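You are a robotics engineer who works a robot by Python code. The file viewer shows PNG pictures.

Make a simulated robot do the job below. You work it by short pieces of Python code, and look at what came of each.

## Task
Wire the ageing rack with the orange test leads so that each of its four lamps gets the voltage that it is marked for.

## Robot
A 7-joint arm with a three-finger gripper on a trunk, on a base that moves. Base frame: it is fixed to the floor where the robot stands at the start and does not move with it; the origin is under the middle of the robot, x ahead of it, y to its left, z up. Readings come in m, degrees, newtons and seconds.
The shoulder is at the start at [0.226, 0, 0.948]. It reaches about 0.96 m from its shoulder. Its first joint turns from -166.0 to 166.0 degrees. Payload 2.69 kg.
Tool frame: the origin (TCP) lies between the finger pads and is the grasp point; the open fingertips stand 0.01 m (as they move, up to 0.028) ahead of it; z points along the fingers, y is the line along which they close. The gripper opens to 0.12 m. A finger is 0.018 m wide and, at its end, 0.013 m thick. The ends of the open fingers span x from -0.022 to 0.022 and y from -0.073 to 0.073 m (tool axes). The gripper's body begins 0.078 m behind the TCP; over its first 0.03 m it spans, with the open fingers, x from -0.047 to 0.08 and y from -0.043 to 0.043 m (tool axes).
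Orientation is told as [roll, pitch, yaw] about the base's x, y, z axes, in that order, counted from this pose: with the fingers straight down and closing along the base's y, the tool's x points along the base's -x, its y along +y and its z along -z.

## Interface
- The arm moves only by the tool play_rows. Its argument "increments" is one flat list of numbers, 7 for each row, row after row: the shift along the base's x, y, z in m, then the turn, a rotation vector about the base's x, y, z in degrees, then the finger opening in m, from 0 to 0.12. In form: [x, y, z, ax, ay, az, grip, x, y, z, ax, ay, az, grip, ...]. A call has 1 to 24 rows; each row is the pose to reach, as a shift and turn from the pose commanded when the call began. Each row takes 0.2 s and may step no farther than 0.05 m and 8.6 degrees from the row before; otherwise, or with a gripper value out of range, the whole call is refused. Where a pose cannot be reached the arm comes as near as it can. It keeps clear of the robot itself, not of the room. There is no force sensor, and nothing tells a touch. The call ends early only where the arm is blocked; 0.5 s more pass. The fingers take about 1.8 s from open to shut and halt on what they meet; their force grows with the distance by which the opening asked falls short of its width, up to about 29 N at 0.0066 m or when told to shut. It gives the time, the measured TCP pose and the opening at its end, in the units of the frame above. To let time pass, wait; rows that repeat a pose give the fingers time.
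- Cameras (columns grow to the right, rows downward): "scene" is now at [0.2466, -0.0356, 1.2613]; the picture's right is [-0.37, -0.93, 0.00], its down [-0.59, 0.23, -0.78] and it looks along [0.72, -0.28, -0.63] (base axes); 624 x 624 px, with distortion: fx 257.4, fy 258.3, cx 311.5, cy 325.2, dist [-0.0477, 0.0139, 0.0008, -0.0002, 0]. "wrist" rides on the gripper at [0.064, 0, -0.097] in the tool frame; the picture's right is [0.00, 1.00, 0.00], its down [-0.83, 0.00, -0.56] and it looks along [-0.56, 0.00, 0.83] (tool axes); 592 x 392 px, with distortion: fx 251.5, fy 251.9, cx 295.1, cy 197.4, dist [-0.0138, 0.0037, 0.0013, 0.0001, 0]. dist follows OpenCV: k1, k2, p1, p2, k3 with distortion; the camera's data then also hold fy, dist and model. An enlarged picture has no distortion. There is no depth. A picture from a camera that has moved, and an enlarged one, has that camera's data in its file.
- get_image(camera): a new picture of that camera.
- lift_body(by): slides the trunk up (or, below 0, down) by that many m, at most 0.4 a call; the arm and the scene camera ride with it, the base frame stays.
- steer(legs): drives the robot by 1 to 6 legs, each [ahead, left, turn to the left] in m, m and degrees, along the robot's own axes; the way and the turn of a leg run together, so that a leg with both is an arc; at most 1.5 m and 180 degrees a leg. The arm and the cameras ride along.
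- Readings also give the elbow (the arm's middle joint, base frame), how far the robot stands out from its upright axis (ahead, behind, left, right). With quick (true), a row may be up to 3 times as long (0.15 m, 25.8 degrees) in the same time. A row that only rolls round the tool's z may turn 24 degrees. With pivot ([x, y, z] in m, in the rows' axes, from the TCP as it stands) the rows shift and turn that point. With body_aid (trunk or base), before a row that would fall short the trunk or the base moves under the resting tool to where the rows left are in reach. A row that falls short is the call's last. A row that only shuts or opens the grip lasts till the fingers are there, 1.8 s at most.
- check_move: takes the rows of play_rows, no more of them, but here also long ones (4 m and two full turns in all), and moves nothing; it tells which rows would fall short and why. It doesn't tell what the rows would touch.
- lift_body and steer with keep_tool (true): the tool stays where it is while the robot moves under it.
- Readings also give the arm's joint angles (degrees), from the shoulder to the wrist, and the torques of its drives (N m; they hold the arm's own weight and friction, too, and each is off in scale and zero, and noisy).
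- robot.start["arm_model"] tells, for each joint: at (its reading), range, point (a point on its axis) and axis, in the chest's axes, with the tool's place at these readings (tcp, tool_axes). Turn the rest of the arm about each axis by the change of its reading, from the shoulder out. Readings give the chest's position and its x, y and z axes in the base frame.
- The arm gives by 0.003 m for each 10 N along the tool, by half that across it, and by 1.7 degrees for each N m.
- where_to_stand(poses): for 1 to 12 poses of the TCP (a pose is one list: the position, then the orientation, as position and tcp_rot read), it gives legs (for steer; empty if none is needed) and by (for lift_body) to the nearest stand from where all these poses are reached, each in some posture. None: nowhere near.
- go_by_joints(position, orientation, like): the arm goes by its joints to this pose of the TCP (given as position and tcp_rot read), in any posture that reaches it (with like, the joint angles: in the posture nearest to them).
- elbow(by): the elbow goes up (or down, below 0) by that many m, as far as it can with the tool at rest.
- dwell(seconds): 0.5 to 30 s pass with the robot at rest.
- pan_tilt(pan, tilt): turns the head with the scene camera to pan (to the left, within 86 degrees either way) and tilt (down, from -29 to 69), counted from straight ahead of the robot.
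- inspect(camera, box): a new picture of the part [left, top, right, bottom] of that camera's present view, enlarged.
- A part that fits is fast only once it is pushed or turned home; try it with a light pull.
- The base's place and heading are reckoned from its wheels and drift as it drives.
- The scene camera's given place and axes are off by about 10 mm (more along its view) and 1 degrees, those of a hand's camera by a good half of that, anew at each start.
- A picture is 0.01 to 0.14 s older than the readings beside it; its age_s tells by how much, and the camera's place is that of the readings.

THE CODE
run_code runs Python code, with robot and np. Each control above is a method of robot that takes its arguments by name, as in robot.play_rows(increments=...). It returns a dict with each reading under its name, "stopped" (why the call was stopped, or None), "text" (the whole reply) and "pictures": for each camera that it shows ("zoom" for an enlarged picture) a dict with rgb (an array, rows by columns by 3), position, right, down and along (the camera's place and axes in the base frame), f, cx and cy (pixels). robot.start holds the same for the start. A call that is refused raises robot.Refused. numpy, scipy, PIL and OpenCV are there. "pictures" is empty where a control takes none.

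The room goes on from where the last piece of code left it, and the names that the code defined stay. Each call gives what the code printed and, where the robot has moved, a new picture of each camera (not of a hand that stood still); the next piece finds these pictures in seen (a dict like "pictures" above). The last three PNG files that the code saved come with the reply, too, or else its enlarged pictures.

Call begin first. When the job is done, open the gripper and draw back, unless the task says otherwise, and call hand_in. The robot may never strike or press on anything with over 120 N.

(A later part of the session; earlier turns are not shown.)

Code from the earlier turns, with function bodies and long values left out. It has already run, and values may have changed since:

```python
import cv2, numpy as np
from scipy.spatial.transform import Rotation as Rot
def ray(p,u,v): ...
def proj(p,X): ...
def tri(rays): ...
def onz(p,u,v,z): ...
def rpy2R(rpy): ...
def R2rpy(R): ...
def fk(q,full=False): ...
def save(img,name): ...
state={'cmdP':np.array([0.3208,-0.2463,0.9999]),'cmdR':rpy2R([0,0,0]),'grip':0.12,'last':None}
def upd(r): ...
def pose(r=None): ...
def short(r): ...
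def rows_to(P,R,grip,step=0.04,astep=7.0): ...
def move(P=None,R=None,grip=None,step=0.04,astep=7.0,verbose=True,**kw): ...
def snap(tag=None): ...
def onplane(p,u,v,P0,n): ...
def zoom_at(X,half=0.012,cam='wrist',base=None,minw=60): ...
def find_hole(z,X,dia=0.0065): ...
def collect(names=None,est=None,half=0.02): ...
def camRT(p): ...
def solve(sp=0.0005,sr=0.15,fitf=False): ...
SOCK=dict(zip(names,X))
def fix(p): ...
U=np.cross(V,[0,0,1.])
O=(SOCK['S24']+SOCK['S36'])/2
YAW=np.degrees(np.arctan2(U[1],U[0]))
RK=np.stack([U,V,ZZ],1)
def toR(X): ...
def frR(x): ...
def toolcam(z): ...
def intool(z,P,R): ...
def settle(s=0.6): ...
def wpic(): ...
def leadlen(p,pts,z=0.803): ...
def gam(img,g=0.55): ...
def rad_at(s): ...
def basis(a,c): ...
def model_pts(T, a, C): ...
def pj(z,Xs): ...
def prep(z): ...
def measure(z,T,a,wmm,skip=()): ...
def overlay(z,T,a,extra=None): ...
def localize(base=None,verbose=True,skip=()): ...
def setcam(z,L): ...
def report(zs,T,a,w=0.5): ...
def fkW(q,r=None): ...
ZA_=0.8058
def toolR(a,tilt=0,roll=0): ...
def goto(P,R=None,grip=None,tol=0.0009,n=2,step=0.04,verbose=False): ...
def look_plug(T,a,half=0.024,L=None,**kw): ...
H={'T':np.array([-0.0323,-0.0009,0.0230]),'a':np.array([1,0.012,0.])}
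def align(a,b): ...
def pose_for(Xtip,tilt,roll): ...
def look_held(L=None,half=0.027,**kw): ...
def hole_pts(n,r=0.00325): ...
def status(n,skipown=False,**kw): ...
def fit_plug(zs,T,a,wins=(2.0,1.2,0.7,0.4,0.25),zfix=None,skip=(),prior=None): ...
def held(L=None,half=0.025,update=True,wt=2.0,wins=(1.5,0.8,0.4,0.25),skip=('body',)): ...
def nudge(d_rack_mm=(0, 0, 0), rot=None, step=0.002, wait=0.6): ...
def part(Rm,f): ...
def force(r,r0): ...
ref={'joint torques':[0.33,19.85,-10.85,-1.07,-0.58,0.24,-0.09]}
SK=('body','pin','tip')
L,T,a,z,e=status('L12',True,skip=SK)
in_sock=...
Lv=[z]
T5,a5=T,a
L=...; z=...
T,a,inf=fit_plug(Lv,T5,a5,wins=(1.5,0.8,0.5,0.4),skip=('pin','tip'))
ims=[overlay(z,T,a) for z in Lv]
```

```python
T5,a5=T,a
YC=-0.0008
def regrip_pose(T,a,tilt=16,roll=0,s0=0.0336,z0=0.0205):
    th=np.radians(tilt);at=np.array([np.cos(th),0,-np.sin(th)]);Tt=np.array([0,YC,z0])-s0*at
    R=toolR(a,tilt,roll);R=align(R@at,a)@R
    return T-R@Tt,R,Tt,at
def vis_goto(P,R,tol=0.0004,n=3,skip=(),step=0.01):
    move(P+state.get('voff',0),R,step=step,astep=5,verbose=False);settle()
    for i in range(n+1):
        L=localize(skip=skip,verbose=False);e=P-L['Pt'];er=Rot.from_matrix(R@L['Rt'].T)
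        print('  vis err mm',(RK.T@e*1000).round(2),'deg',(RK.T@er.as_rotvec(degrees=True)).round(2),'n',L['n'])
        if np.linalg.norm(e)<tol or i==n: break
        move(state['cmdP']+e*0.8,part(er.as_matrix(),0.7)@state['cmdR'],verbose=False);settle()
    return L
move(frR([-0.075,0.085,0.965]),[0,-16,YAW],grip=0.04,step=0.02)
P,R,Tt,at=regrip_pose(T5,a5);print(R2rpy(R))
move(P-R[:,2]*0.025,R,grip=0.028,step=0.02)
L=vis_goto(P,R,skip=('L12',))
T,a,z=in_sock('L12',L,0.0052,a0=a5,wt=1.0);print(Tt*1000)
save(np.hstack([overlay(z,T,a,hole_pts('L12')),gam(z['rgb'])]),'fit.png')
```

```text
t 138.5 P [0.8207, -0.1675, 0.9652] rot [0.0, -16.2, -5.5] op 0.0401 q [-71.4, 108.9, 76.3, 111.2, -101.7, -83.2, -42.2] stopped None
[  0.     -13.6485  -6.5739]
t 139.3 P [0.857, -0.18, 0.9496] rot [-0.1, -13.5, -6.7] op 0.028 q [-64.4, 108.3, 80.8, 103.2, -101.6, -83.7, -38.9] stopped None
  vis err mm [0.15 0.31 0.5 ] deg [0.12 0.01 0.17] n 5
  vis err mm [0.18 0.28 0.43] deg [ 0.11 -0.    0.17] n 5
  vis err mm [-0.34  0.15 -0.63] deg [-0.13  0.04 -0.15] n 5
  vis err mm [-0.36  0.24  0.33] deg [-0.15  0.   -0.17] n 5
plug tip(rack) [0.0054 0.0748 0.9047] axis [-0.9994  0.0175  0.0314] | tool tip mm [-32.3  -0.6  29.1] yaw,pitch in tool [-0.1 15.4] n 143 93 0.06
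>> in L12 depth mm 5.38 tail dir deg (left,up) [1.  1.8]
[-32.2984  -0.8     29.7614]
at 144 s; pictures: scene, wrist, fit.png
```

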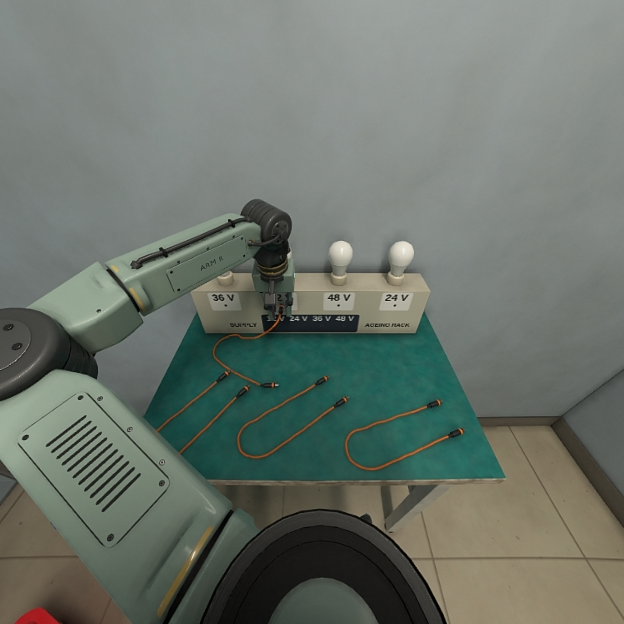

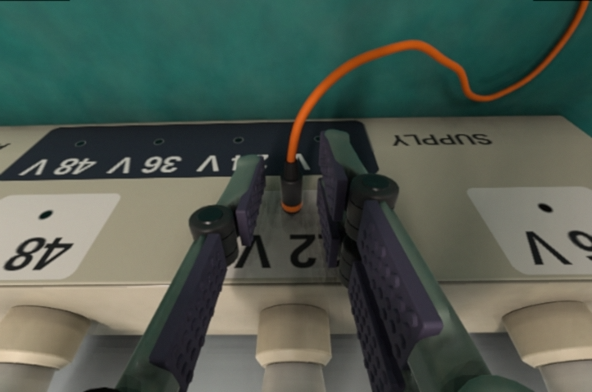

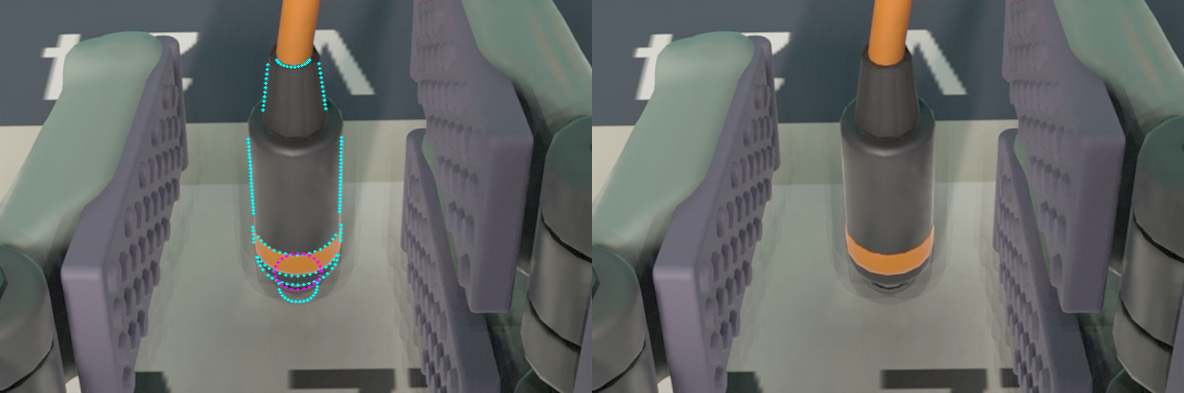

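```python
H['T']=L['Rt'].T@(T-L['Pt']);H['a']=L['Rt'].T@a
H['piv']=(0.027,(H['T']+0.027*H['a'])[2]);print(H)
ref=state['last']
move(grip=0.0);settle();print('F',force(state['last'],ref))
L,T,a,z,e=status('L12',True,skip=SK);ims=[overlay(z,T,a,hole_pts('L12'))]
ar=RK.T@a
for i in range(4):
    nudge(ar*3.0);print('F',force(state['last'],ref),toR(state['last']['position']))
nudge(ar*6.0);ref=state['last']
L,T,a,z,e=status('L12');ims.append(overlay(z,T,a,hole_pts('L12')))
save(np.hstack(ims+[gam(z['rgb'])]),'fit.png')
```

```text
{'T': array([-0.0323, -0.0006,  0.0291]), 'a': array([ 0.9639, -0.0023, -0.2664]), 'piv': (0.027, np.float64(0.02187652971139951))}
t 145.1 P [0.8617, -0.1813, 0.9258] rot [0.2, -13.8, -6.3] op 0.0116 q [-63.7, 106.4, 83.0, 103.7, -98.7, -82.2, -40.0] stopped None
F [ 0.  -1.7  0.2]
loc ['S24', 'S36', 'S48', 'L36', 'L48'] d [-0.28 -0.02 -0.86] [-0.04  0.11 -0.03] res 0.9
plug tip(rack) [0.0053 0.0749 0.9042] axis [-0.9986  0.0338  0.0405] | tool tip mm [-32.1  -1.1  29.3] yaw,pitch in tool [ 1. 16.] n 96 54 0.06
>> tip rel socket mm [ 5.25 -0.04 -0.69] tail dir deg (left,up) [1.9 2.3] tq [1.07, 17.23, -11.1, -2.36, -0.04, 0.63, 0.04]
F [-3.2 -1.   1.7] [-0.035   0.0764  0.9249]
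F [-0.1 -0.1 -0. ] [-0.0386  0.0759  0.927 ]
F [ 0.2 -0.1 -0.6] [-0.0422  0.0758  0.9249]
F [ 0.4  0.  -0.9] [-0.0452  0.0757  0.9253]
loc ['S24', 'S36', 'S48', 'L36', 'L12', 'L48'] d [-0.25 -0.62  1.44] [-0.11 -0.02 -0.07] res 0.6
plug tip(rack) [-0.0135  0.074   0.9058] axis [-0.9983  0.0467  0.035 ] | tool tip mm [-32.1  -1.4  29.2] yaw,pitch in tool [ 1.6 15.7] n 110 64 0.062
>> tip rel socket mm [-13.57  -0.87   0.88] tail dir deg (left,up) [2.7 2. ] tq [0.3, 16.47, -10.49, -3.05, 0.24, 0.29, -0.06]
at 152 s; pictures: scene, wrist, fit.png
```

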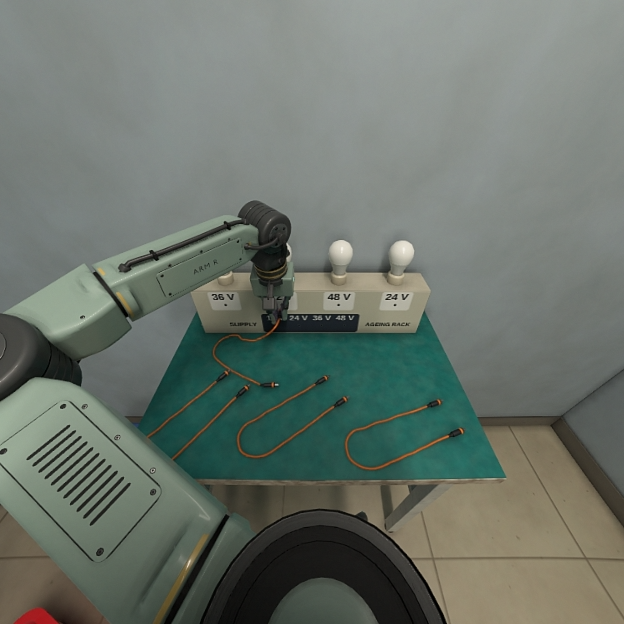

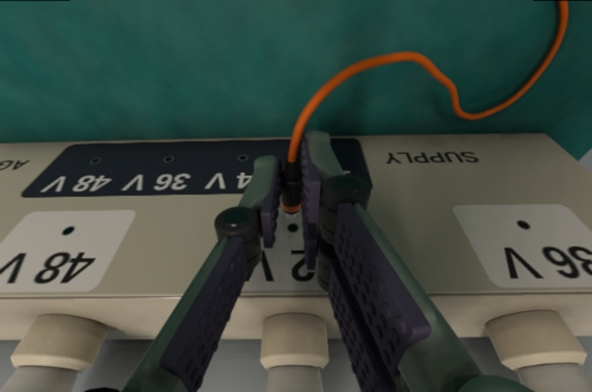

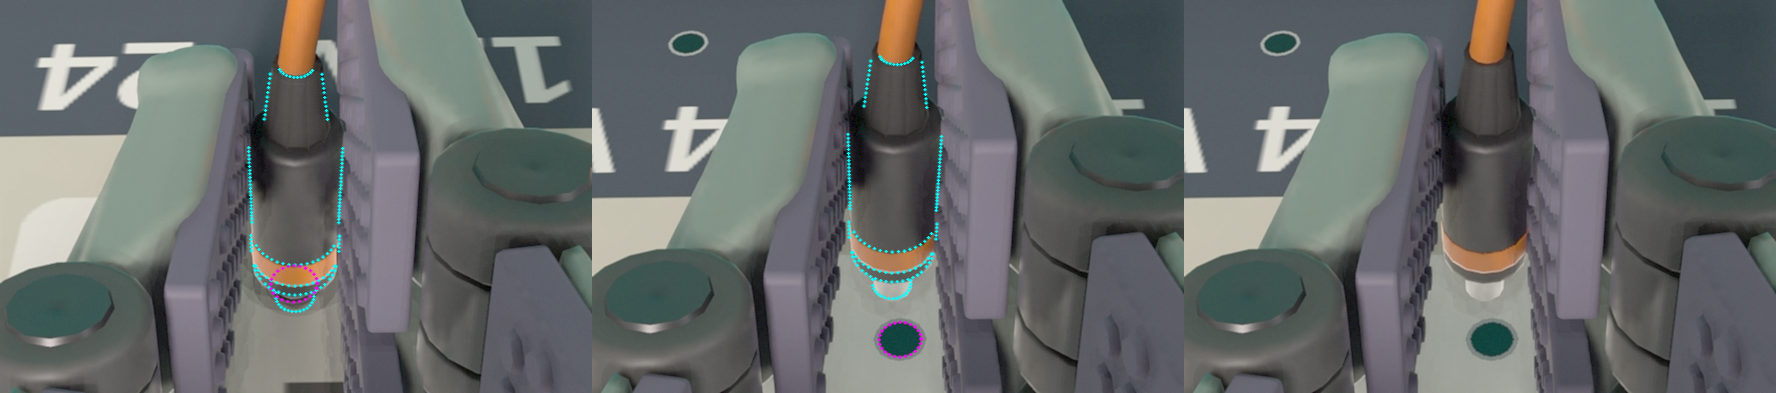

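```python
def approach(n,tilt,roll,first=0.014):
    P,R=pose_for(SOCK[n]-U*first,tilt,roll)
    move(P,R,step=0.015,astep=5,verbose=False);settle()
    L,T,a,z,e=status(n)
    nudge(np.array([-5,0,0])-e*1000,part(align(a,-U),0.8),step=0.004);L,T,a,z,e=status(n)
    for i in range(4):
        tgt=np.array([max(e[0]*1000,-2.5) if i else -2.5,0,0])
        nudge((tgt-e*1000)*[1,0.8,0.8],part(align(a,-U),0.5));L,T,a,z,e=status(n,True)
        if np.hypot(e[1],e[2])<0.0004: break
    return L,T,a,z,e
move(state['cmdP']-U*0.015,step=0.01,verbose=False)
P,R=pose_for(SOCK['S12']-U*0.028,16,0);move(P,R,step=0.015)
L,T,a,z,e=approach('S12',16,0)
save(np.hstack([overlay(z,T,a,hole_pts('S12')),gam(z['rgb'])]),'fit.png');print(state['last']['elbow'])
```

```text
t 154.6 P [0.8312, -0.1577, 0.852] rot [0.2, -15.7, -3.8] op 0.0116 q [-70.5, 102.5, 89.0, 114.4, -90.5, -74.9, -46.2] stopped None
loc ['S12', 'S24', 'S36', 'L36', 'L12'] d [-0.2   0.93  0.73] [ 0.01 -0.   -0.08] res 1.1
plug tip(rack) [-0.0139  0.0951  0.8325] axis [-1.     -0.0029 -0.0044] | tool tip mm [-32.3  -1.4  29. ] yaw,pitch in tool [ 1.4 15.2] n 115 74 0.051
>> tip rel socket mm [-14.06  -0.77   0.57] tail dir deg (left,up) [-0.2 -0.3] tq [0.2, 17.26, -10.54, -2.13, 0.33, 0.31, -0.03]
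loc ['S24', 'S36', 'L12'] d [ 0.58 -0.1   0.18] [-0.09 -0.   -0.01] res 0.2
plug tip(rack) [-0.0047  0.0966  0.8316] axis [-1.     -0.0015 -0.0047] | tool tip mm [-32.3  -1.4  28.9] yaw,pitch in tool [ 1.5 15.2] n 116 83 0.047
>> tip rel socket mm [-4.84  0.67 -0.37] tail dir deg (left,up) [-0.1 -0.3] tq [0.29, 17.43, -10.79, -1.72, 0.29, 0.32, -0.05]
loc ['S24', 'S36', 'L12'] d [-0.68 -0.16  1.28] [-0.07 -0.01 -0.01] res 0.2
plug tip(rack) [-0.0023  0.0961  0.8315] axis [-1.     -0.0013 -0.0053] | tool tip mm [-32.3  -1.4  28.9] yaw,pitch in tool [ 1.5 15.2] n 115 82 0.038
>> tip rel socket mm [-2.45  0.16 -0.47] tail dir deg (left,up) [-0.1 -0.3] tq [0.1, 17.25, -10.75, -2.03, 0.28, 0.33, -0.05]
loc ['S24', 'S36', 'L36', 'L12'] d [-0.32 -0.4  -0.4 ] [ 0.02 -0.04 -0.01] res 1.0
plug tip(rack) [-0.0025  0.0961  0.8325] axis [-1.     -0.0039 -0.0029] | tool tip mm [-32.3  -1.4  29. ] yaw,pitch in tool [ 1.4 15.3] n 115 81 0.04
>> tip rel socket mm [-2.57  0.24  0.49] tail dir deg (left,up) [-0.2 -0.2] tq [0.27, 16.67, -10.58, -2.11, 0.29, 0.31, -0.07]
loc ['S24', 'S36', 'L12'] d [-0.45 -0.31  1.66] [-0.04  0.   -0.03] res 0.2
plug tip(rack) [-0.0015  0.0954  0.8321] axis [-1.      0.0071  0.0033] | tool tip mm [-32.4  -1.4  28.9] yaw,pitch in tool [ 1.5 15.2] n 117 82 0.041
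>> tip rel socket mm [-1.66 -0.48  0.11] tail dir deg (left,up) [0.4 0.2] tq [0.11, 17.04, -10.8, -1.87, 0.27, 0.35, -0.06]
loc ['S24', 'S36', 'L12'] d [-0.27 -0.3   0.9 ] [ 0.01 -0.   -0.  ] res 0.1
plug tip(rack) [-0.0025  0.0953  0.832 ] axis [-0.9999  0.0071  0.0075] | tool tip mm [-32.4  -1.4  29. ] yaw,pitch in tool [ 1.5 15.3] n 115 81 0.039
>> tip rel socket mm [-2.62 -0.56 -0.01] tail dir deg (left,up) [0.4 0.4] tq [0.28, 16.68, -10.77, -1.77, 0.26, 0.32, -0.07]
[0.5186, 0.0803, 1.0929]
at 162 s; pictures: scene, wrist, fit.png
```

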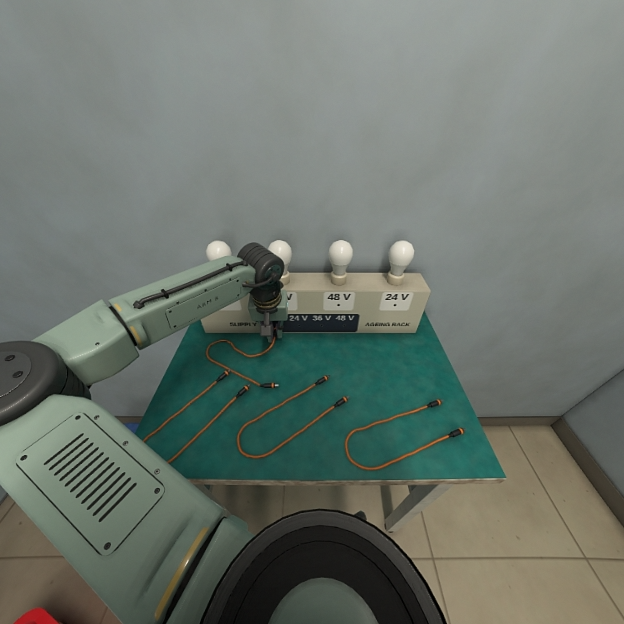

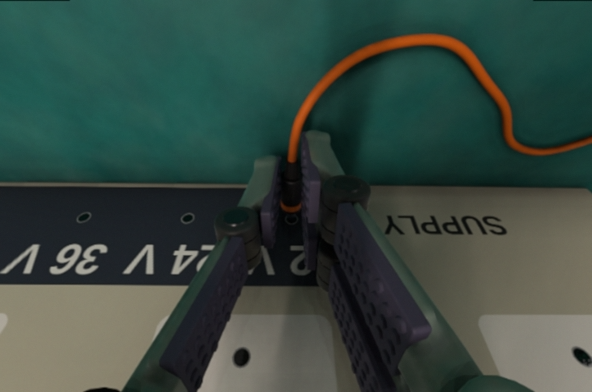

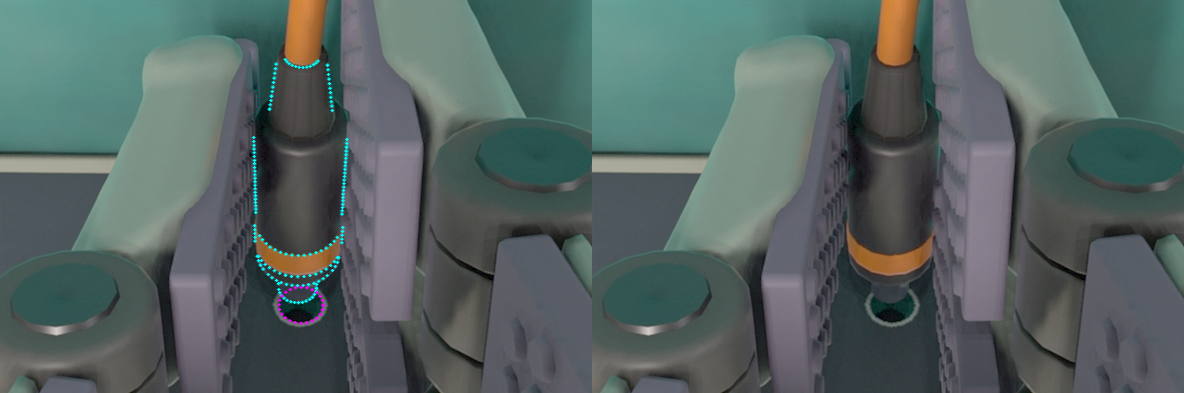

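```python
def push(n,steps,fmax=26,dstop=None,lat=None):
    ims=[];prev=None
    for i,d in enumerate(steps):
        l=lat if (i==0 and lat is not None) else (0,0)
        nudge((d,l[0],l[1]));L=localize(skip=(n,),verbose=False)
        import io,contextlib
        with contextlib.redirect_stdout(io.StringIO()): T,a,z,tT,ta=held(L,skip=SK)
        e=RK.T@(T-SOCK[n]);ar=RK.T@a;F=force(state['last'],ref)
        print('tip',(e*1000).round(2),'dir',np.degrees(ar[1:]).round(1),'inhand',(tT*1000).round(1),'F',F,'lag',(RK.T@(state['cmdP']-L['Pt'])*1000).round(1),'op',state['last']['opening'],'n',L['n'])
        ims.append(overlay(z,T,a,hole_pts(n)))
        if F[0]>fmax or (dstop is not None and e[0]*1000>dstop): break
    save(np.hstack(ims[-2:]+[gam(z['rgb'])]),'fit.png')
    return L,T,a,z,e
ref=state['last']
L,T,a,z,e=push('S12',[4,2.5,2.5,2.5,2,2],fmax=20,lat=(0.5,0))
```

```text
tip [ 1.32 -0.14 -0.31] dir [0.4 0.5] inhand [-32.3  -1.4  29. ] F [ 0.7 -0.9  1.6] lag [ 0.2  0.8 -0.1] op 0.0116 n 3
tip [ 3.53 -0.11 -0.3 ] dir [0.3 0.5] inhand [-32.3  -1.4  29. ] F [3.8 1.2 0.6] lag [ 0.5  0.7 -0.1] op 0.0116 n 3
tip [ 4.38 -0.15 -0.29] dir [0.4 0.6] inhand [-32.3  -1.5  29. ] F [6.7 1.3 0.4] lag [ 2.1  0.8 -0.2] op 0.0116 n 3
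tip [ 7.29 -0.18 -0.27] dir [0.3 0.4] inhand [-32.4  -1.5  28.9] F [ 7.7  0.1 -1.1] lag [ 1.7  0.8 -0.1] op 0.0116 n 3
tip [ 8.6  -0.2  -0.26] dir [0.5 0.6] inhand [-32.3  -1.6  29. ] F [7.5 1.5 1. ] lag [ 2.3  0.7 -0.2] op 0.0116 n 3
tip [ 9.84 -0.28 -0.31] dir [0.4 0.6] inhand [-32.3  -1.6  29. ] F [11.1 -0.3 -1.4] lag [ 3.1  0.9 -0.2] op 0.0116 n 3
at 170 s; pictures: scene, wrist, fit.png
```

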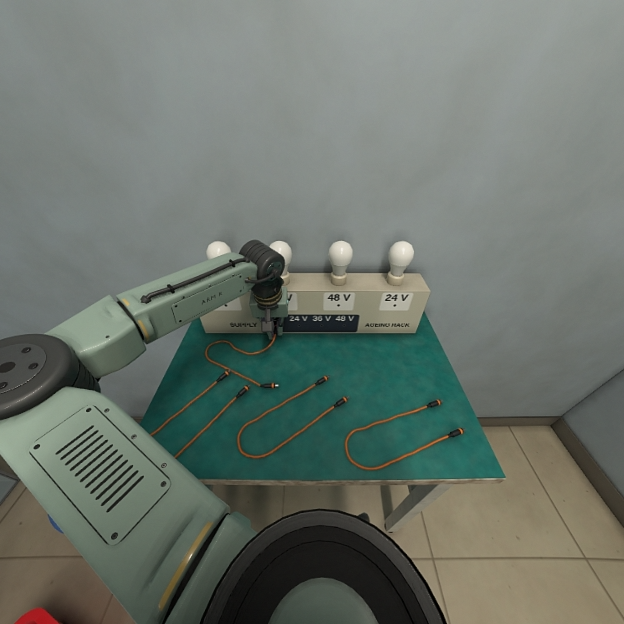

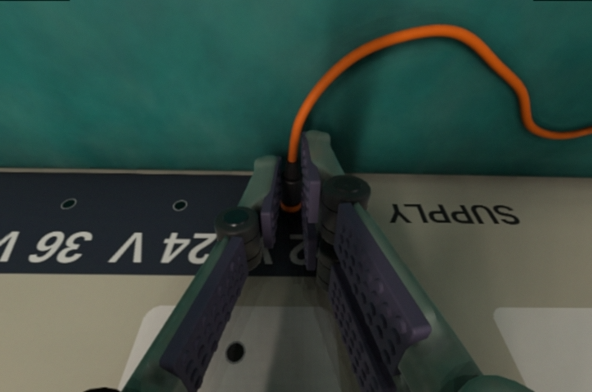

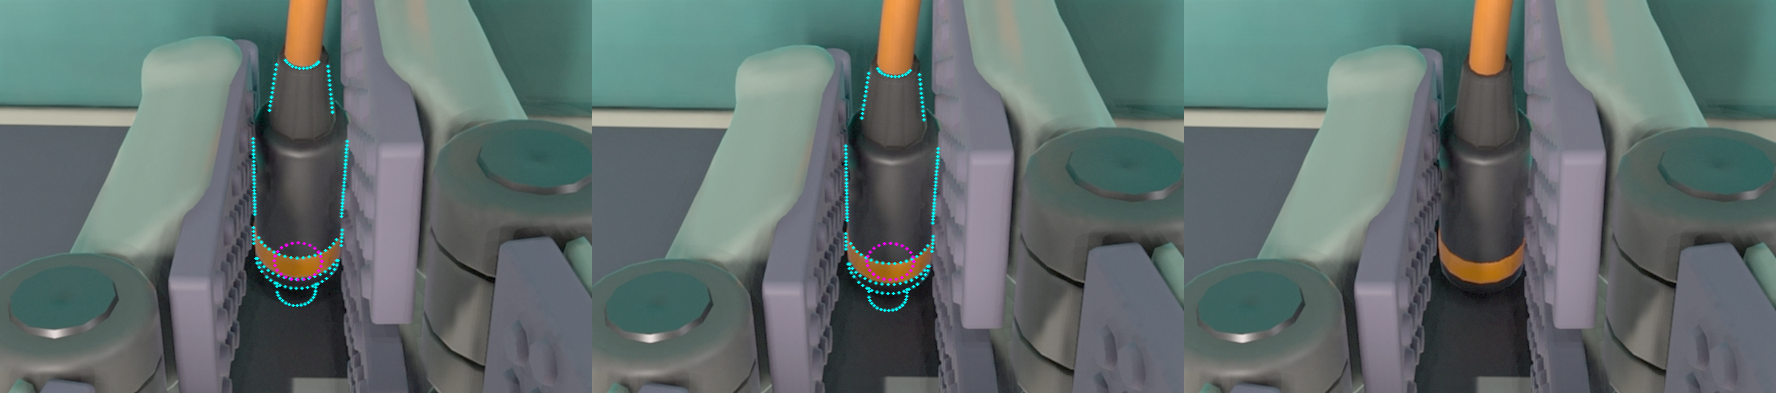

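```python
L,T,a,z,e=push('S12',[1.5,1.5],fmax=20)
```

```text
tip [ 9.81 -0.29 -0.23] dir [0.4 0.6] inhand [-32.3  -1.6  28.8] F [17.5 -1.4 -2.5] lag [ 4.5  1.  -0.4] op 0.0116 n 3
tip [ 9.83 -0.31 -0.27] dir [0.4 0.6] inhand [-32.3  -1.6  28.8] F [20.2 -1.6 -2.3] lag [ 5.9  1.  -0.3] op 0.0116 n 3
at 172 s; pictures: scene, wrist, fit.png
```

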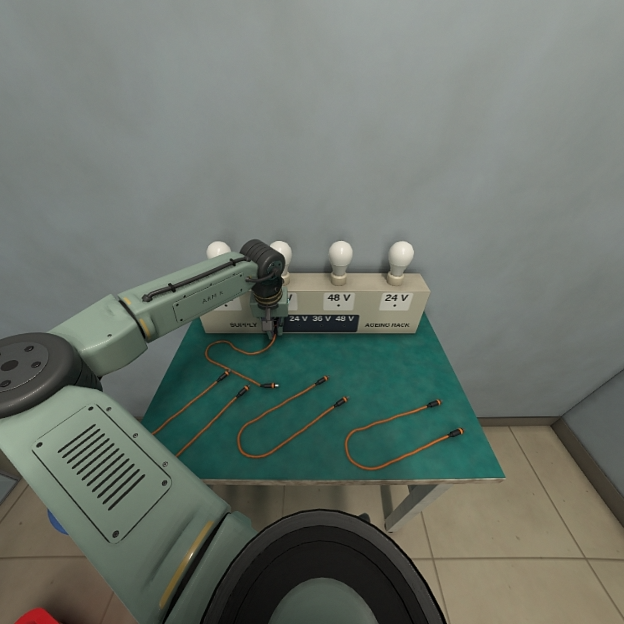

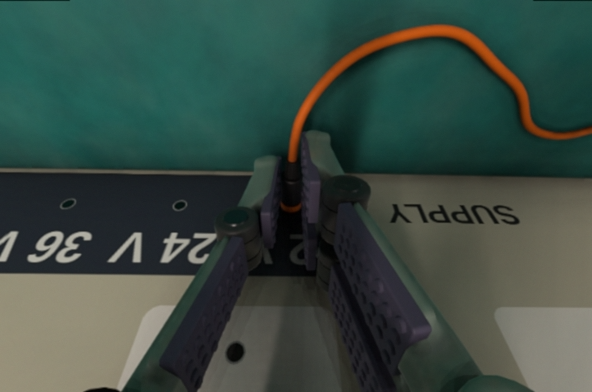

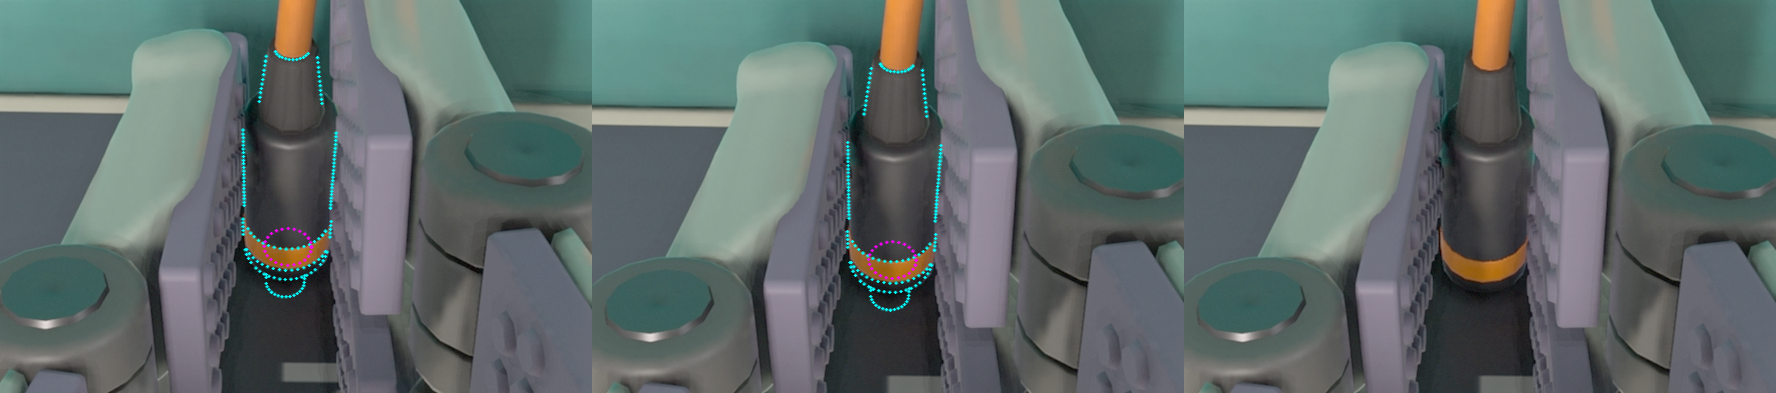

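```python
L,T,a,z,e=push('S12',[-5.5,-1.2,-0.6],fmax=99,lat=(-0.5,0))
L,T,a,z,e=push('S12',[5.0,-3.7],fmax=99)
move(grip=0.028);settle(0.8)
L=localize(skip=('S12',));T,a,z=in_sock('S12',L,0.0095,wt=1.0);im1=overlay(z,T,a,hole_pts('S12'))
move(state['cmdP']-state['cmdR'][:,2]*0.04-U*0.01,step=0.01)
move(frR([-0.075,0.02,0.875]),[30,-15,YAW+25],grip=0.12,step=0.02);settle()
L=localize(skip=('S12',));T,a,z=in_sock('S12',L,0.0095,wt=1.0)
save(np.hstack([im1,overlay(z,T,a,hole_pts('S12')),gam(z['rgb'])]),'fit.png')
```

```text
tip [ 9.83 -0.26 -0.25] dir [ 0.3 -0.1] inhand [-32.3  -1.6  28.8] F [ 3.9  0.  -1.4] lag [0.7 0.4 0.1] op 0.0116 n 3
tip [ 9.83 -0.26 -0.27] dir [ 0.3 -0.1] inhand [-32.4  -1.6  28.8] F [0.5 0.1 0.8] lag [-0.5  0.4  0.1] op 0.0116 n 3
tip [ 9.87 -0.28 -0.27] dir [ 0.3 -0.1] inhand [-32.3  -1.6  28.8] F [ 0.2 -2.2  0.5] lag [-1.1  0.5  0.2] op 0.0116 n 3
tip [ 9.84 -0.26 -0.26] dir [0.3 0.4] inhand [-32.3  -1.6  28.8] F [11.  -2.2  2.2] lag [ 3.7  0.5 -0.2] op 0.0116 n 3
tip [ 9.82 -0.27 -0.23] dir [0.3 0.1] inhand [-32.3  -1.6  28.8] F [ 2.7 -1.   2.5] lag [ 0.1  0.4 -0. ] op 0.0116 n 3
t 178.4 P [0.8696, -0.1611, 0.852] rot [0.3, -15.3, -3.9] op 0.028 q [-65.4, 101.4, 89.8, 106.6, -90.4, -75.8, -43.2] stopped None
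loc ['S24', 'S36', 'L12'] d [0.44 1.01 0.81] [-0.   -0.03 -0.12] res 0.5
plug tip(rack) [0.0088 0.0959 0.8318] axis [-0.9996  0.0012  0.0283] | tool tip mm [-30.9  -1.   29.1] yaw,pitch in tool [ 1.6 16.8] n 139 64 0.102
>> in S12 depth mm 8.82 tail dir deg (left,up) [0.1 1.6]
t 180.7 P [0.8488, -0.16, 0.8898] rot [0.3, -15.3, -3.9] op 0.028 q [-68.4, 104.2, 85.4, 109.4, -94.3, -78.4, -43.3] stopped None
t 182.6 P [0.8159, -0.2313, 0.8755] rot [29.9, -15.4, 19.8] op 0.1196 q [-38.6, 111.7, 99.9, 103.2, -92.8, -105.0, -88.4] stopped None
loc ['S24', 'L36', 'L12'] d [-1.09 -0.12  1.14] [-0.11  0.07  0.01] res 0.5
plug tip(rack) [0.0094 0.0962 0.832 ] axis [-0.9997 -0.0237  0.0098] | tool tip mm [-92.6  -5.   77.8] yaw,pitch in tool [28.1  1. ] n 142 100 0.034
>> in S12 depth mm 9.41 tail dir deg (left,up) [-1.4  0.6]
at 183 s; pictures: scene, wrist, fit.png
```

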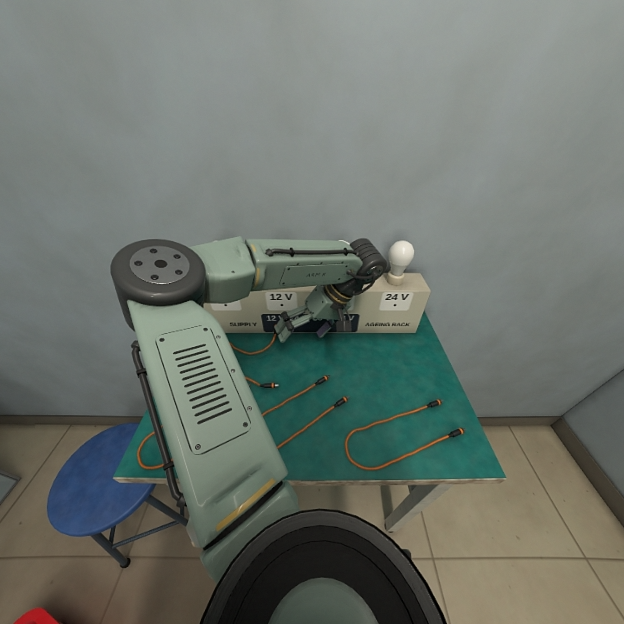

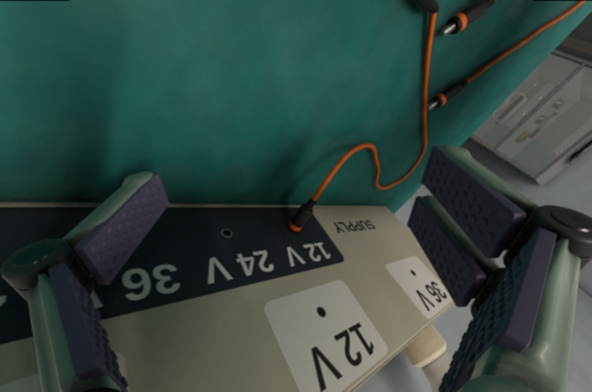

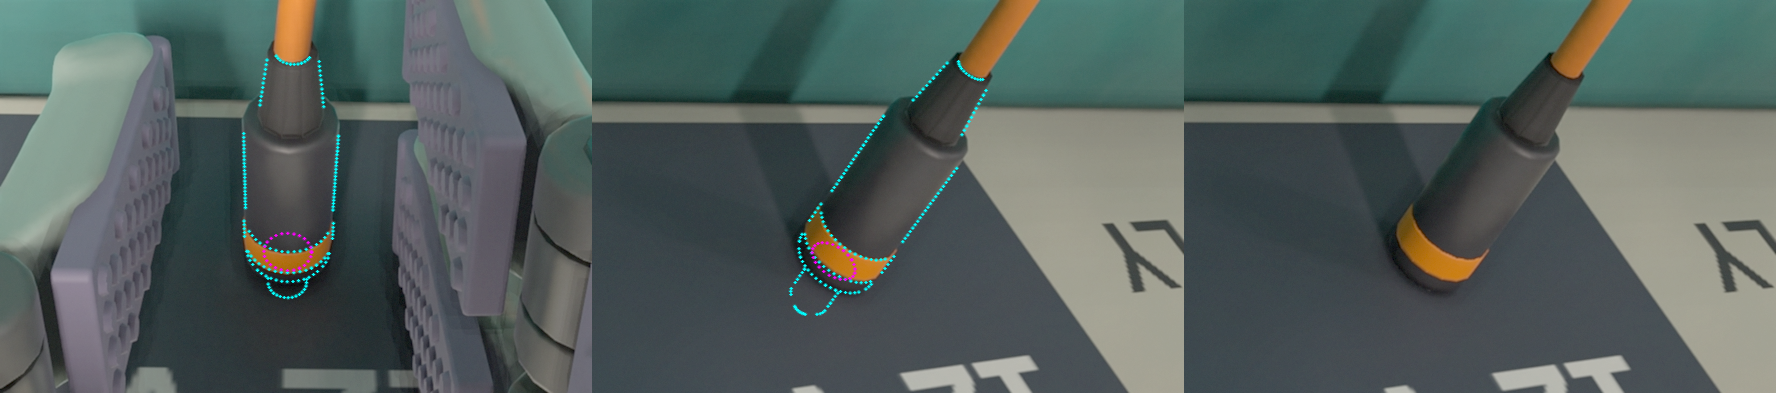

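```python
import io,contextlib
def quiet(f,*a,**k):
    with contextlib.redirect_stdout(io.StringIO()): return f(*a,**k)
def detect_plug(Xg,half=0.05):
    base=fix(wpic());z=prep(fix(zoom_at(Xg,half=half,base=base,minw=30)))
    m=((z['Or']>0.3)&(z['rgb'][...,0]>45)).astype(np.uint8)
    n,lab,st,cen=cv2.connectedComponentsWithStats(m)
    sc=z['f']/((Xg-z['position'])@z['along'])*1e-3;best=None
    for i in range(1,n):
        A_=st[i,4]/sc**2
        if 15<A_<75 and max(st[i,2],st[i,3])/sc<17:
            Xr=onz(z,*cen[i],ZA_+0.004);d=np.linalg.norm((Xr-Xg)[:2])
            if best is None or d<best[0]: best=(d,i,Xr)
    d,i,Xr=best
    ys,xs=np.nonzero((lab!=i)&(lab>0)&np.isin(lab,[k for k in range(1,n) if st[k,4]/sc**2>20]))
    D=(xs[:,None]-z['cx'])/z['f']*z['right']+(ys[:,None]-z['cy'])/z['f']*z['down']+z['along']
    Q=z['position']+D*((ZA_+0.0014-z['position'][2])/D[:,2:3]);dd=np.linalg.norm((Q-Xr)[:,:2],axis=1)
    # the cable's end: the direction along which the picture is dark from the ring on
    cand=Q[(dd>0.029)&(dd<0.036)];g=z['rgb'].astype(float);green=g[...,1]-0.5*(g[...,0]+g[...,2]*0.6+g[...,0]*0.4)
    bs=None
    for c in cand[::max(1,len(cand)//200)]:
        ln=pj(z,np.array([Xr+(c-Xr)*t for t in np.linspace(0.15,0.85,12)])).astype(int)
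        s=np.mean(g[np.clip(ln[:,1],0,g.shape[0]-1),np.clip(ln[:,0],0,g.shape[1]-1),1]-g[np.clip(ln[:,1],0,g.shape[0]-1),np.clip(ln[:,0],0,g.shape[1]-1),0])
        if bs is None or s<bs[0]: bs=(s,c)
    c=cand[np.linalg.norm(cand-bs[1],axis=1)<0.006].mean(0)
    a=c-Xr;a[2]=0;a/=np.linalg.norm(a);T=Xr-a*0.0141;T[2]=ZA_
    return look_plug(T,a,zfix=ZA_,wins=(2.5,1.5,0.8,0.4,0.25))
def hover(Xg,yaw,h=0.06,grip=0.05):
    R=rpy2R([0,0,yaw]);P=np.array(Xg)+R[:,0]*0.01;P[2]=0.8285+h
    move([P[0],P[1],max(state['cmdP'][2],P[2])],R,grip=grip,step=0.03,verbose=False);move(P,step=0.02);settle()
    T,a,z,tT,ta=detect_plug(np.array(Xg));save(overlay(z,T,a),'fit.png');return T,a
Sx=seen['scene'];print(onz(Sx,270,385,ZA_),toR(onz(Sx,270,385,ZA_)))
move(frR([-0.13,0.05,0.93]),[0,0,YAW],grip=0.05,step=0.02)
T,a=hover(onz(Sx,271,385,ZA_)+[-0.008,0,0],-108)
```

```text
[ 0.7213 -0.1482  0.8058] [-0.1763  0.0959  0.8058]
t 185.0 P [0.764, -0.1991, 0.9304] rot [0.0, -0.3, -5.0] op 0.0496 q [-65.5, 103.9, 76.9, 112.2, -107.7, -96.3, -48.6] stopped None
t 189.4 P [0.7164, -0.1408, 0.8896] rot [0.1, 0.2, -107.7] op 0.0496 q [-77.7, 98.0, 77.1, 122.0, -103.5, -96.4, 57.3] stopped None
plug tip(rack) [-0.1824  0.0751  0.8058] axis [-0.0302  0.9995  0.0001] | tool tip mm [-26.7   4.6  81.8] yaw,pitch in tool [-14.3  -0. ] n 167 152 0.021
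at 190 s; pictures: scene, wrist, fit.png
```

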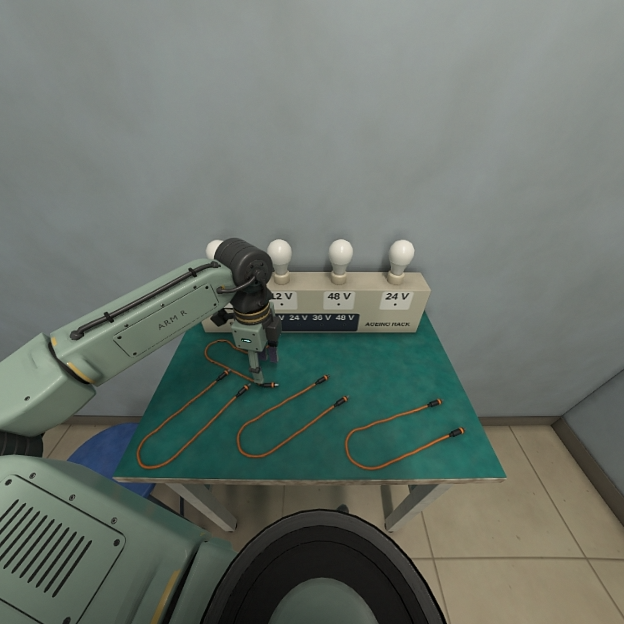

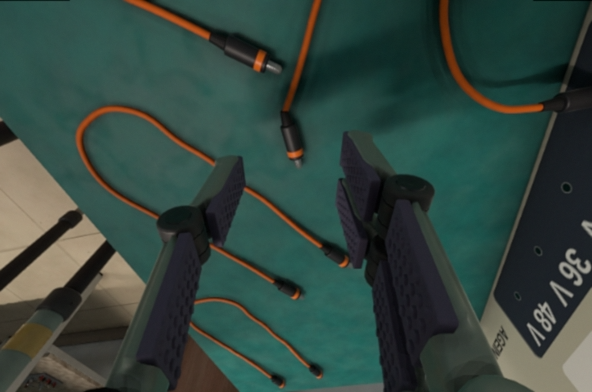

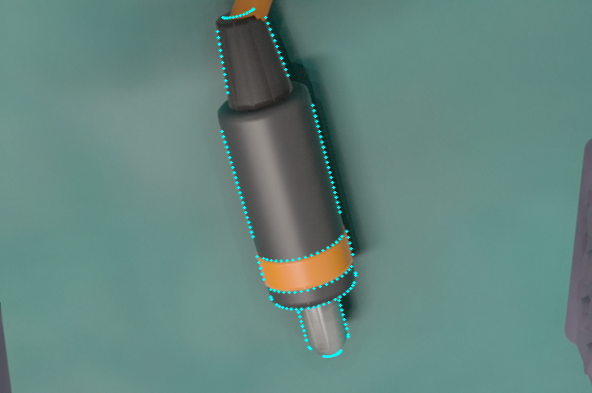

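```python
def pick(T,a,dtip=0.0328,grip=0.03,lift=0.05):
    R=toolR(a);ims=[]
    def tgt(T,a,h):
        R=toolR(a);P=T+R[:,0]*dtip-R[:,1]*YC;P[2]=0.8287+h;return P,R
    P,R=tgt(T,a,0.03);move(P,R,grip=grip,step=0.02,astep=6,verbose=False);settle()
    for h in (0.008,0.0,0.0):
        T,a,z,tT,ta=look_plug(T,a,zfix=ZA_,wins=(2.5,1.5,0.8,0.4,0.25))
        Pm,Rm=pose();P,R=tgt(T,a,h);e=P-Pm
        if h==0 and np.linalg.norm(e)<0.0007: break
        move(state['cmdP']+e*(1 if np.linalg.norm(e)>0.003 else 0.7),part(R@Rm.T,0.8)@state['cmdR'],step=0.008,verbose=False);settle()
    T,a,z,tT,ta=look_plug(T,a,zfix=ZA_);ims.append(overlay(z,T,a))
    T2,a2,z2,tT2,ta2=look_plug(T,a,prior=lambda Tn,an:np.array([an[2]*60]),wins=(0.8,0.4,0.25))
    z0=(tT+0.026*ta)[2];z1=(tT2+0.026*ta2)[2];zz=0.7*z0+0.3*z1
    H['T'],H['a'],H['piv']=tT,ta,(0.026,zz);print('piv z',z0,z1)
    move(grip=0.0,verbose=False);settle();print('opening',state['last']['opening'])
    move(state['cmdP']+[0,0,lift],step=0.012,verbose=False);settle()
    T,a,z,tT,ta=held(wins=(2,1.2,0.8,0.4,0.25));ims.append(overlay(z,T,a));print('opening',state['last']['opening'],state['last']['joint angles'])
    save(np.hstack(ims),'fit.png')
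pick(T,a)
```

```text
plug tip(rack) [-0.182   0.0749  0.8058] axis [-0.0327  0.9995 -0.0002] | tool tip mm [-31.9  -2.1  52.7] yaw,pitch in tool [-0.2 -0.2] n 164 132 0.041
plug tip(rack) [-0.1822  0.0746  0.8058] axis [-0.0325  0.9995 -0.0001] | tool tip mm [-32.5  -0.4  29.4] yaw,pitch in tool [ 0.2 -0.2] n 162 140 0.034
plug tip(rack) [-0.1834  0.0762  0.8058] axis [-0.0325  0.9995  0.    ] | tool tip mm [-31.1  -1.9  21.7] yaw,pitch in tool [ 0.2 -0.1] n 159 142 0.037
plug tip(rack) [-0.1821  0.0756  0.8058] axis [-0.0333  0.9994 -0.0001] | tool tip mm [-33.1   0.2  22.4] yaw,pitch in tool [-0.3  0.3] n 161 139 0.033
plug tip(rack) [-0.1821  0.0761  0.8064] axis [-0.0338  0.9994  0.0001] | tool tip mm [-32.7   0.2  21.8] yaw,pitch in tool [-0.4  0.3] n 162 141 0.033
piv z 0.02225822053562823 0.02166006611919398
opening 0.0116
plug tip(rack) [-0.1843  0.0764  0.8501] axis [0.0183 0.9816 0.1903] | tool tip mm [-30.6  -1.8  27.2] yaw,pitch in tool [ 2.6 11.2] n 113 67 0.068
opening 0.0116 [-79.0, 98.0, 79.0, 122.6, -102.9, -94.5, 44.4]
at 199 s; pictures: scene, wrist, fit.png
```

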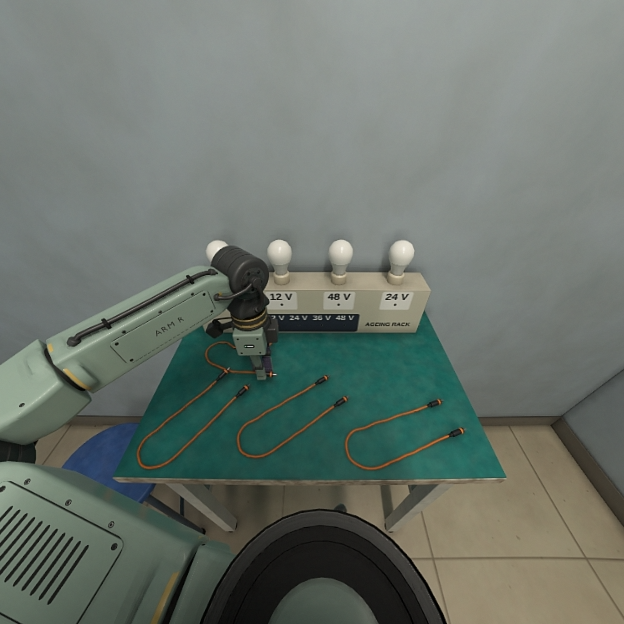

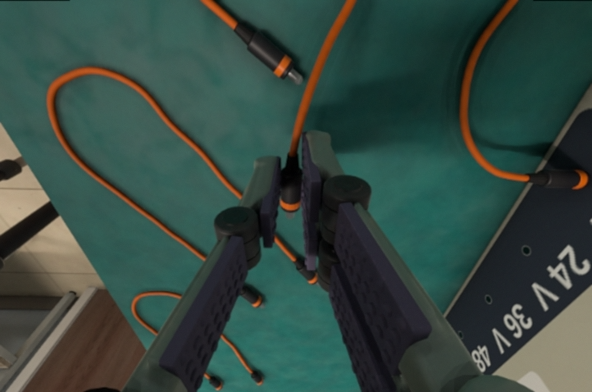

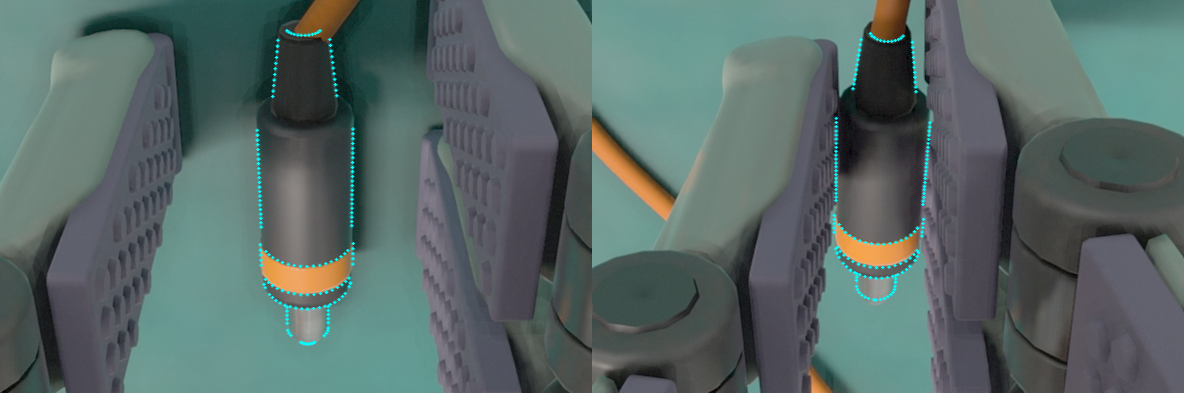

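```python
P,R=pose_for(SOCK['L12']-U*0.05,11,0)
move([state['cmdP'][0],state['cmdP'][1],0.92],step=0.012,verbose=False)
move(P,R,step=0.012,astep=5);settle()
L=localize()
for wt in (0,0.3,2):
    for sk in (('body',),(),('body','ring')):
        T,a,z,tT,ta=held(L,update=False,wt=wt,skip=sk,wins=(2,1.2,0.8,0.4,0.25));print('   ',wt,sk,(tT+0.026*ta)*1000)
save(cv2.resize(np.hstack([overlay(z,T,a)[:,180:420],gam(z['rgb'])[:,180:420]]),None,fx=2.5,fy=2.5,interpolation=cv2.INTER_CUBIC),'fit.png')
```

```text
t 204.7 P [0.8111, -0.1766, 0.9256] rot [0.0, -11.3, -2.9] op 0.0116 q [-69.2, 107.9, 80.2, 112.0, -101.9, -84.1, -46.6] stopped None
loc ['S36', 'S48', 'L36', 'L12', 'L48'] d [ 0.41 -0.6   0.79] [-0.1  -0.02  0.01] res 0.6
plug tip(rack) [-0.0478  0.0738  0.9031] axis [-0.9997  0.0127 -0.0217] | tool tip mm [-32.3  -2.1  29.4] yaw,pitch in tool [ 3.1 10.2] n 114 71 0.048
    0 ('body',) [-6.7066 -0.7821 24.7974]
plug tip(rack) [-0.0469  0.0738  0.9026] axis [-0.9992  0.0129 -0.0381] | tool tip mm [-33.1  -2.2  30.1] yaw,pitch in tool [3.1 9.2] n 157 104 0.053
    0 () [-7.4707 -0.8283 25.9342]
plug tip(rack) [-0.0475  0.0739  0.903 ] axis [-0.9995  0.0119 -0.0277] | tool tip mm [-32.6  -2.1  29.6] yaw,pitch in tool [3.  9.8] n 105 64 0.059
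    0 ('body', 'ring') [-6.9738 -0.7779 25.1902]
plug tip(rack) [-0.05    0.074   0.9043] axis [-0.9998  0.0077  0.0167] | tool tip mm [-30.4  -1.9  27.8] yaw,pitch in tool [ 2.8 12.4] n 110 69 0.05
    0.3 ('body',) [-4.987  -0.7062 22.2461]
plug tip(rack) [-0.0499  0.0739  0.9042] axis [-0.9999  0.0082  0.015 ] | tool tip mm [-30.5  -2.   27.9] yaw,pitch in tool [ 2.8 12.3] n 154 84 0.067
    0.3 () [-5.0821 -0.7242 22.3929]
plug tip(rack) [-0.0501  0.0739  0.9043] axis [-0.9998  0.0077  0.0177] | tool tip mm [-30.3  -1.9  27.8] yaw,pitch in tool [ 2.8 12.4] n 101 62 0.049
    0.3 ('body', 'ring') [-4.9414 -0.7106 22.1805]
plug tip(rack) [-0.0502  0.074   0.9043] axis [-0.9998  0.007   0.0197] | tool tip mm [-30.2  -1.9  27.7] yaw,pitch in tool [ 2.8 12.6] n 108 67 0.052
    2 ('body',) [-4.8649 -0.7019 22.0823]
plug tip(rack) [-0.0502  0.0739  0.9044] axis [-0.9998  0.0085  0.0189] | tool tip mm [-30.2  -2.   27.7] yaw,pitch in tool [ 2.8 12.5] n 151 80 0.072
    2 () [-4.8788 -0.7372 22.0851]
plug tip(rack) [-0.0502  0.0739  0.9044] axis [-0.9998  0.0075  0.0194] | tool tip mm [-30.2  -1.9  27.7] yaw,pitch in tool [ 2.8 12.5] n 98 61 0.05
    2 ('body', 'ring') [-4.8707 -0.7104 22.0812]
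at 205 s; pictures: scene, wrist, fit.png
```

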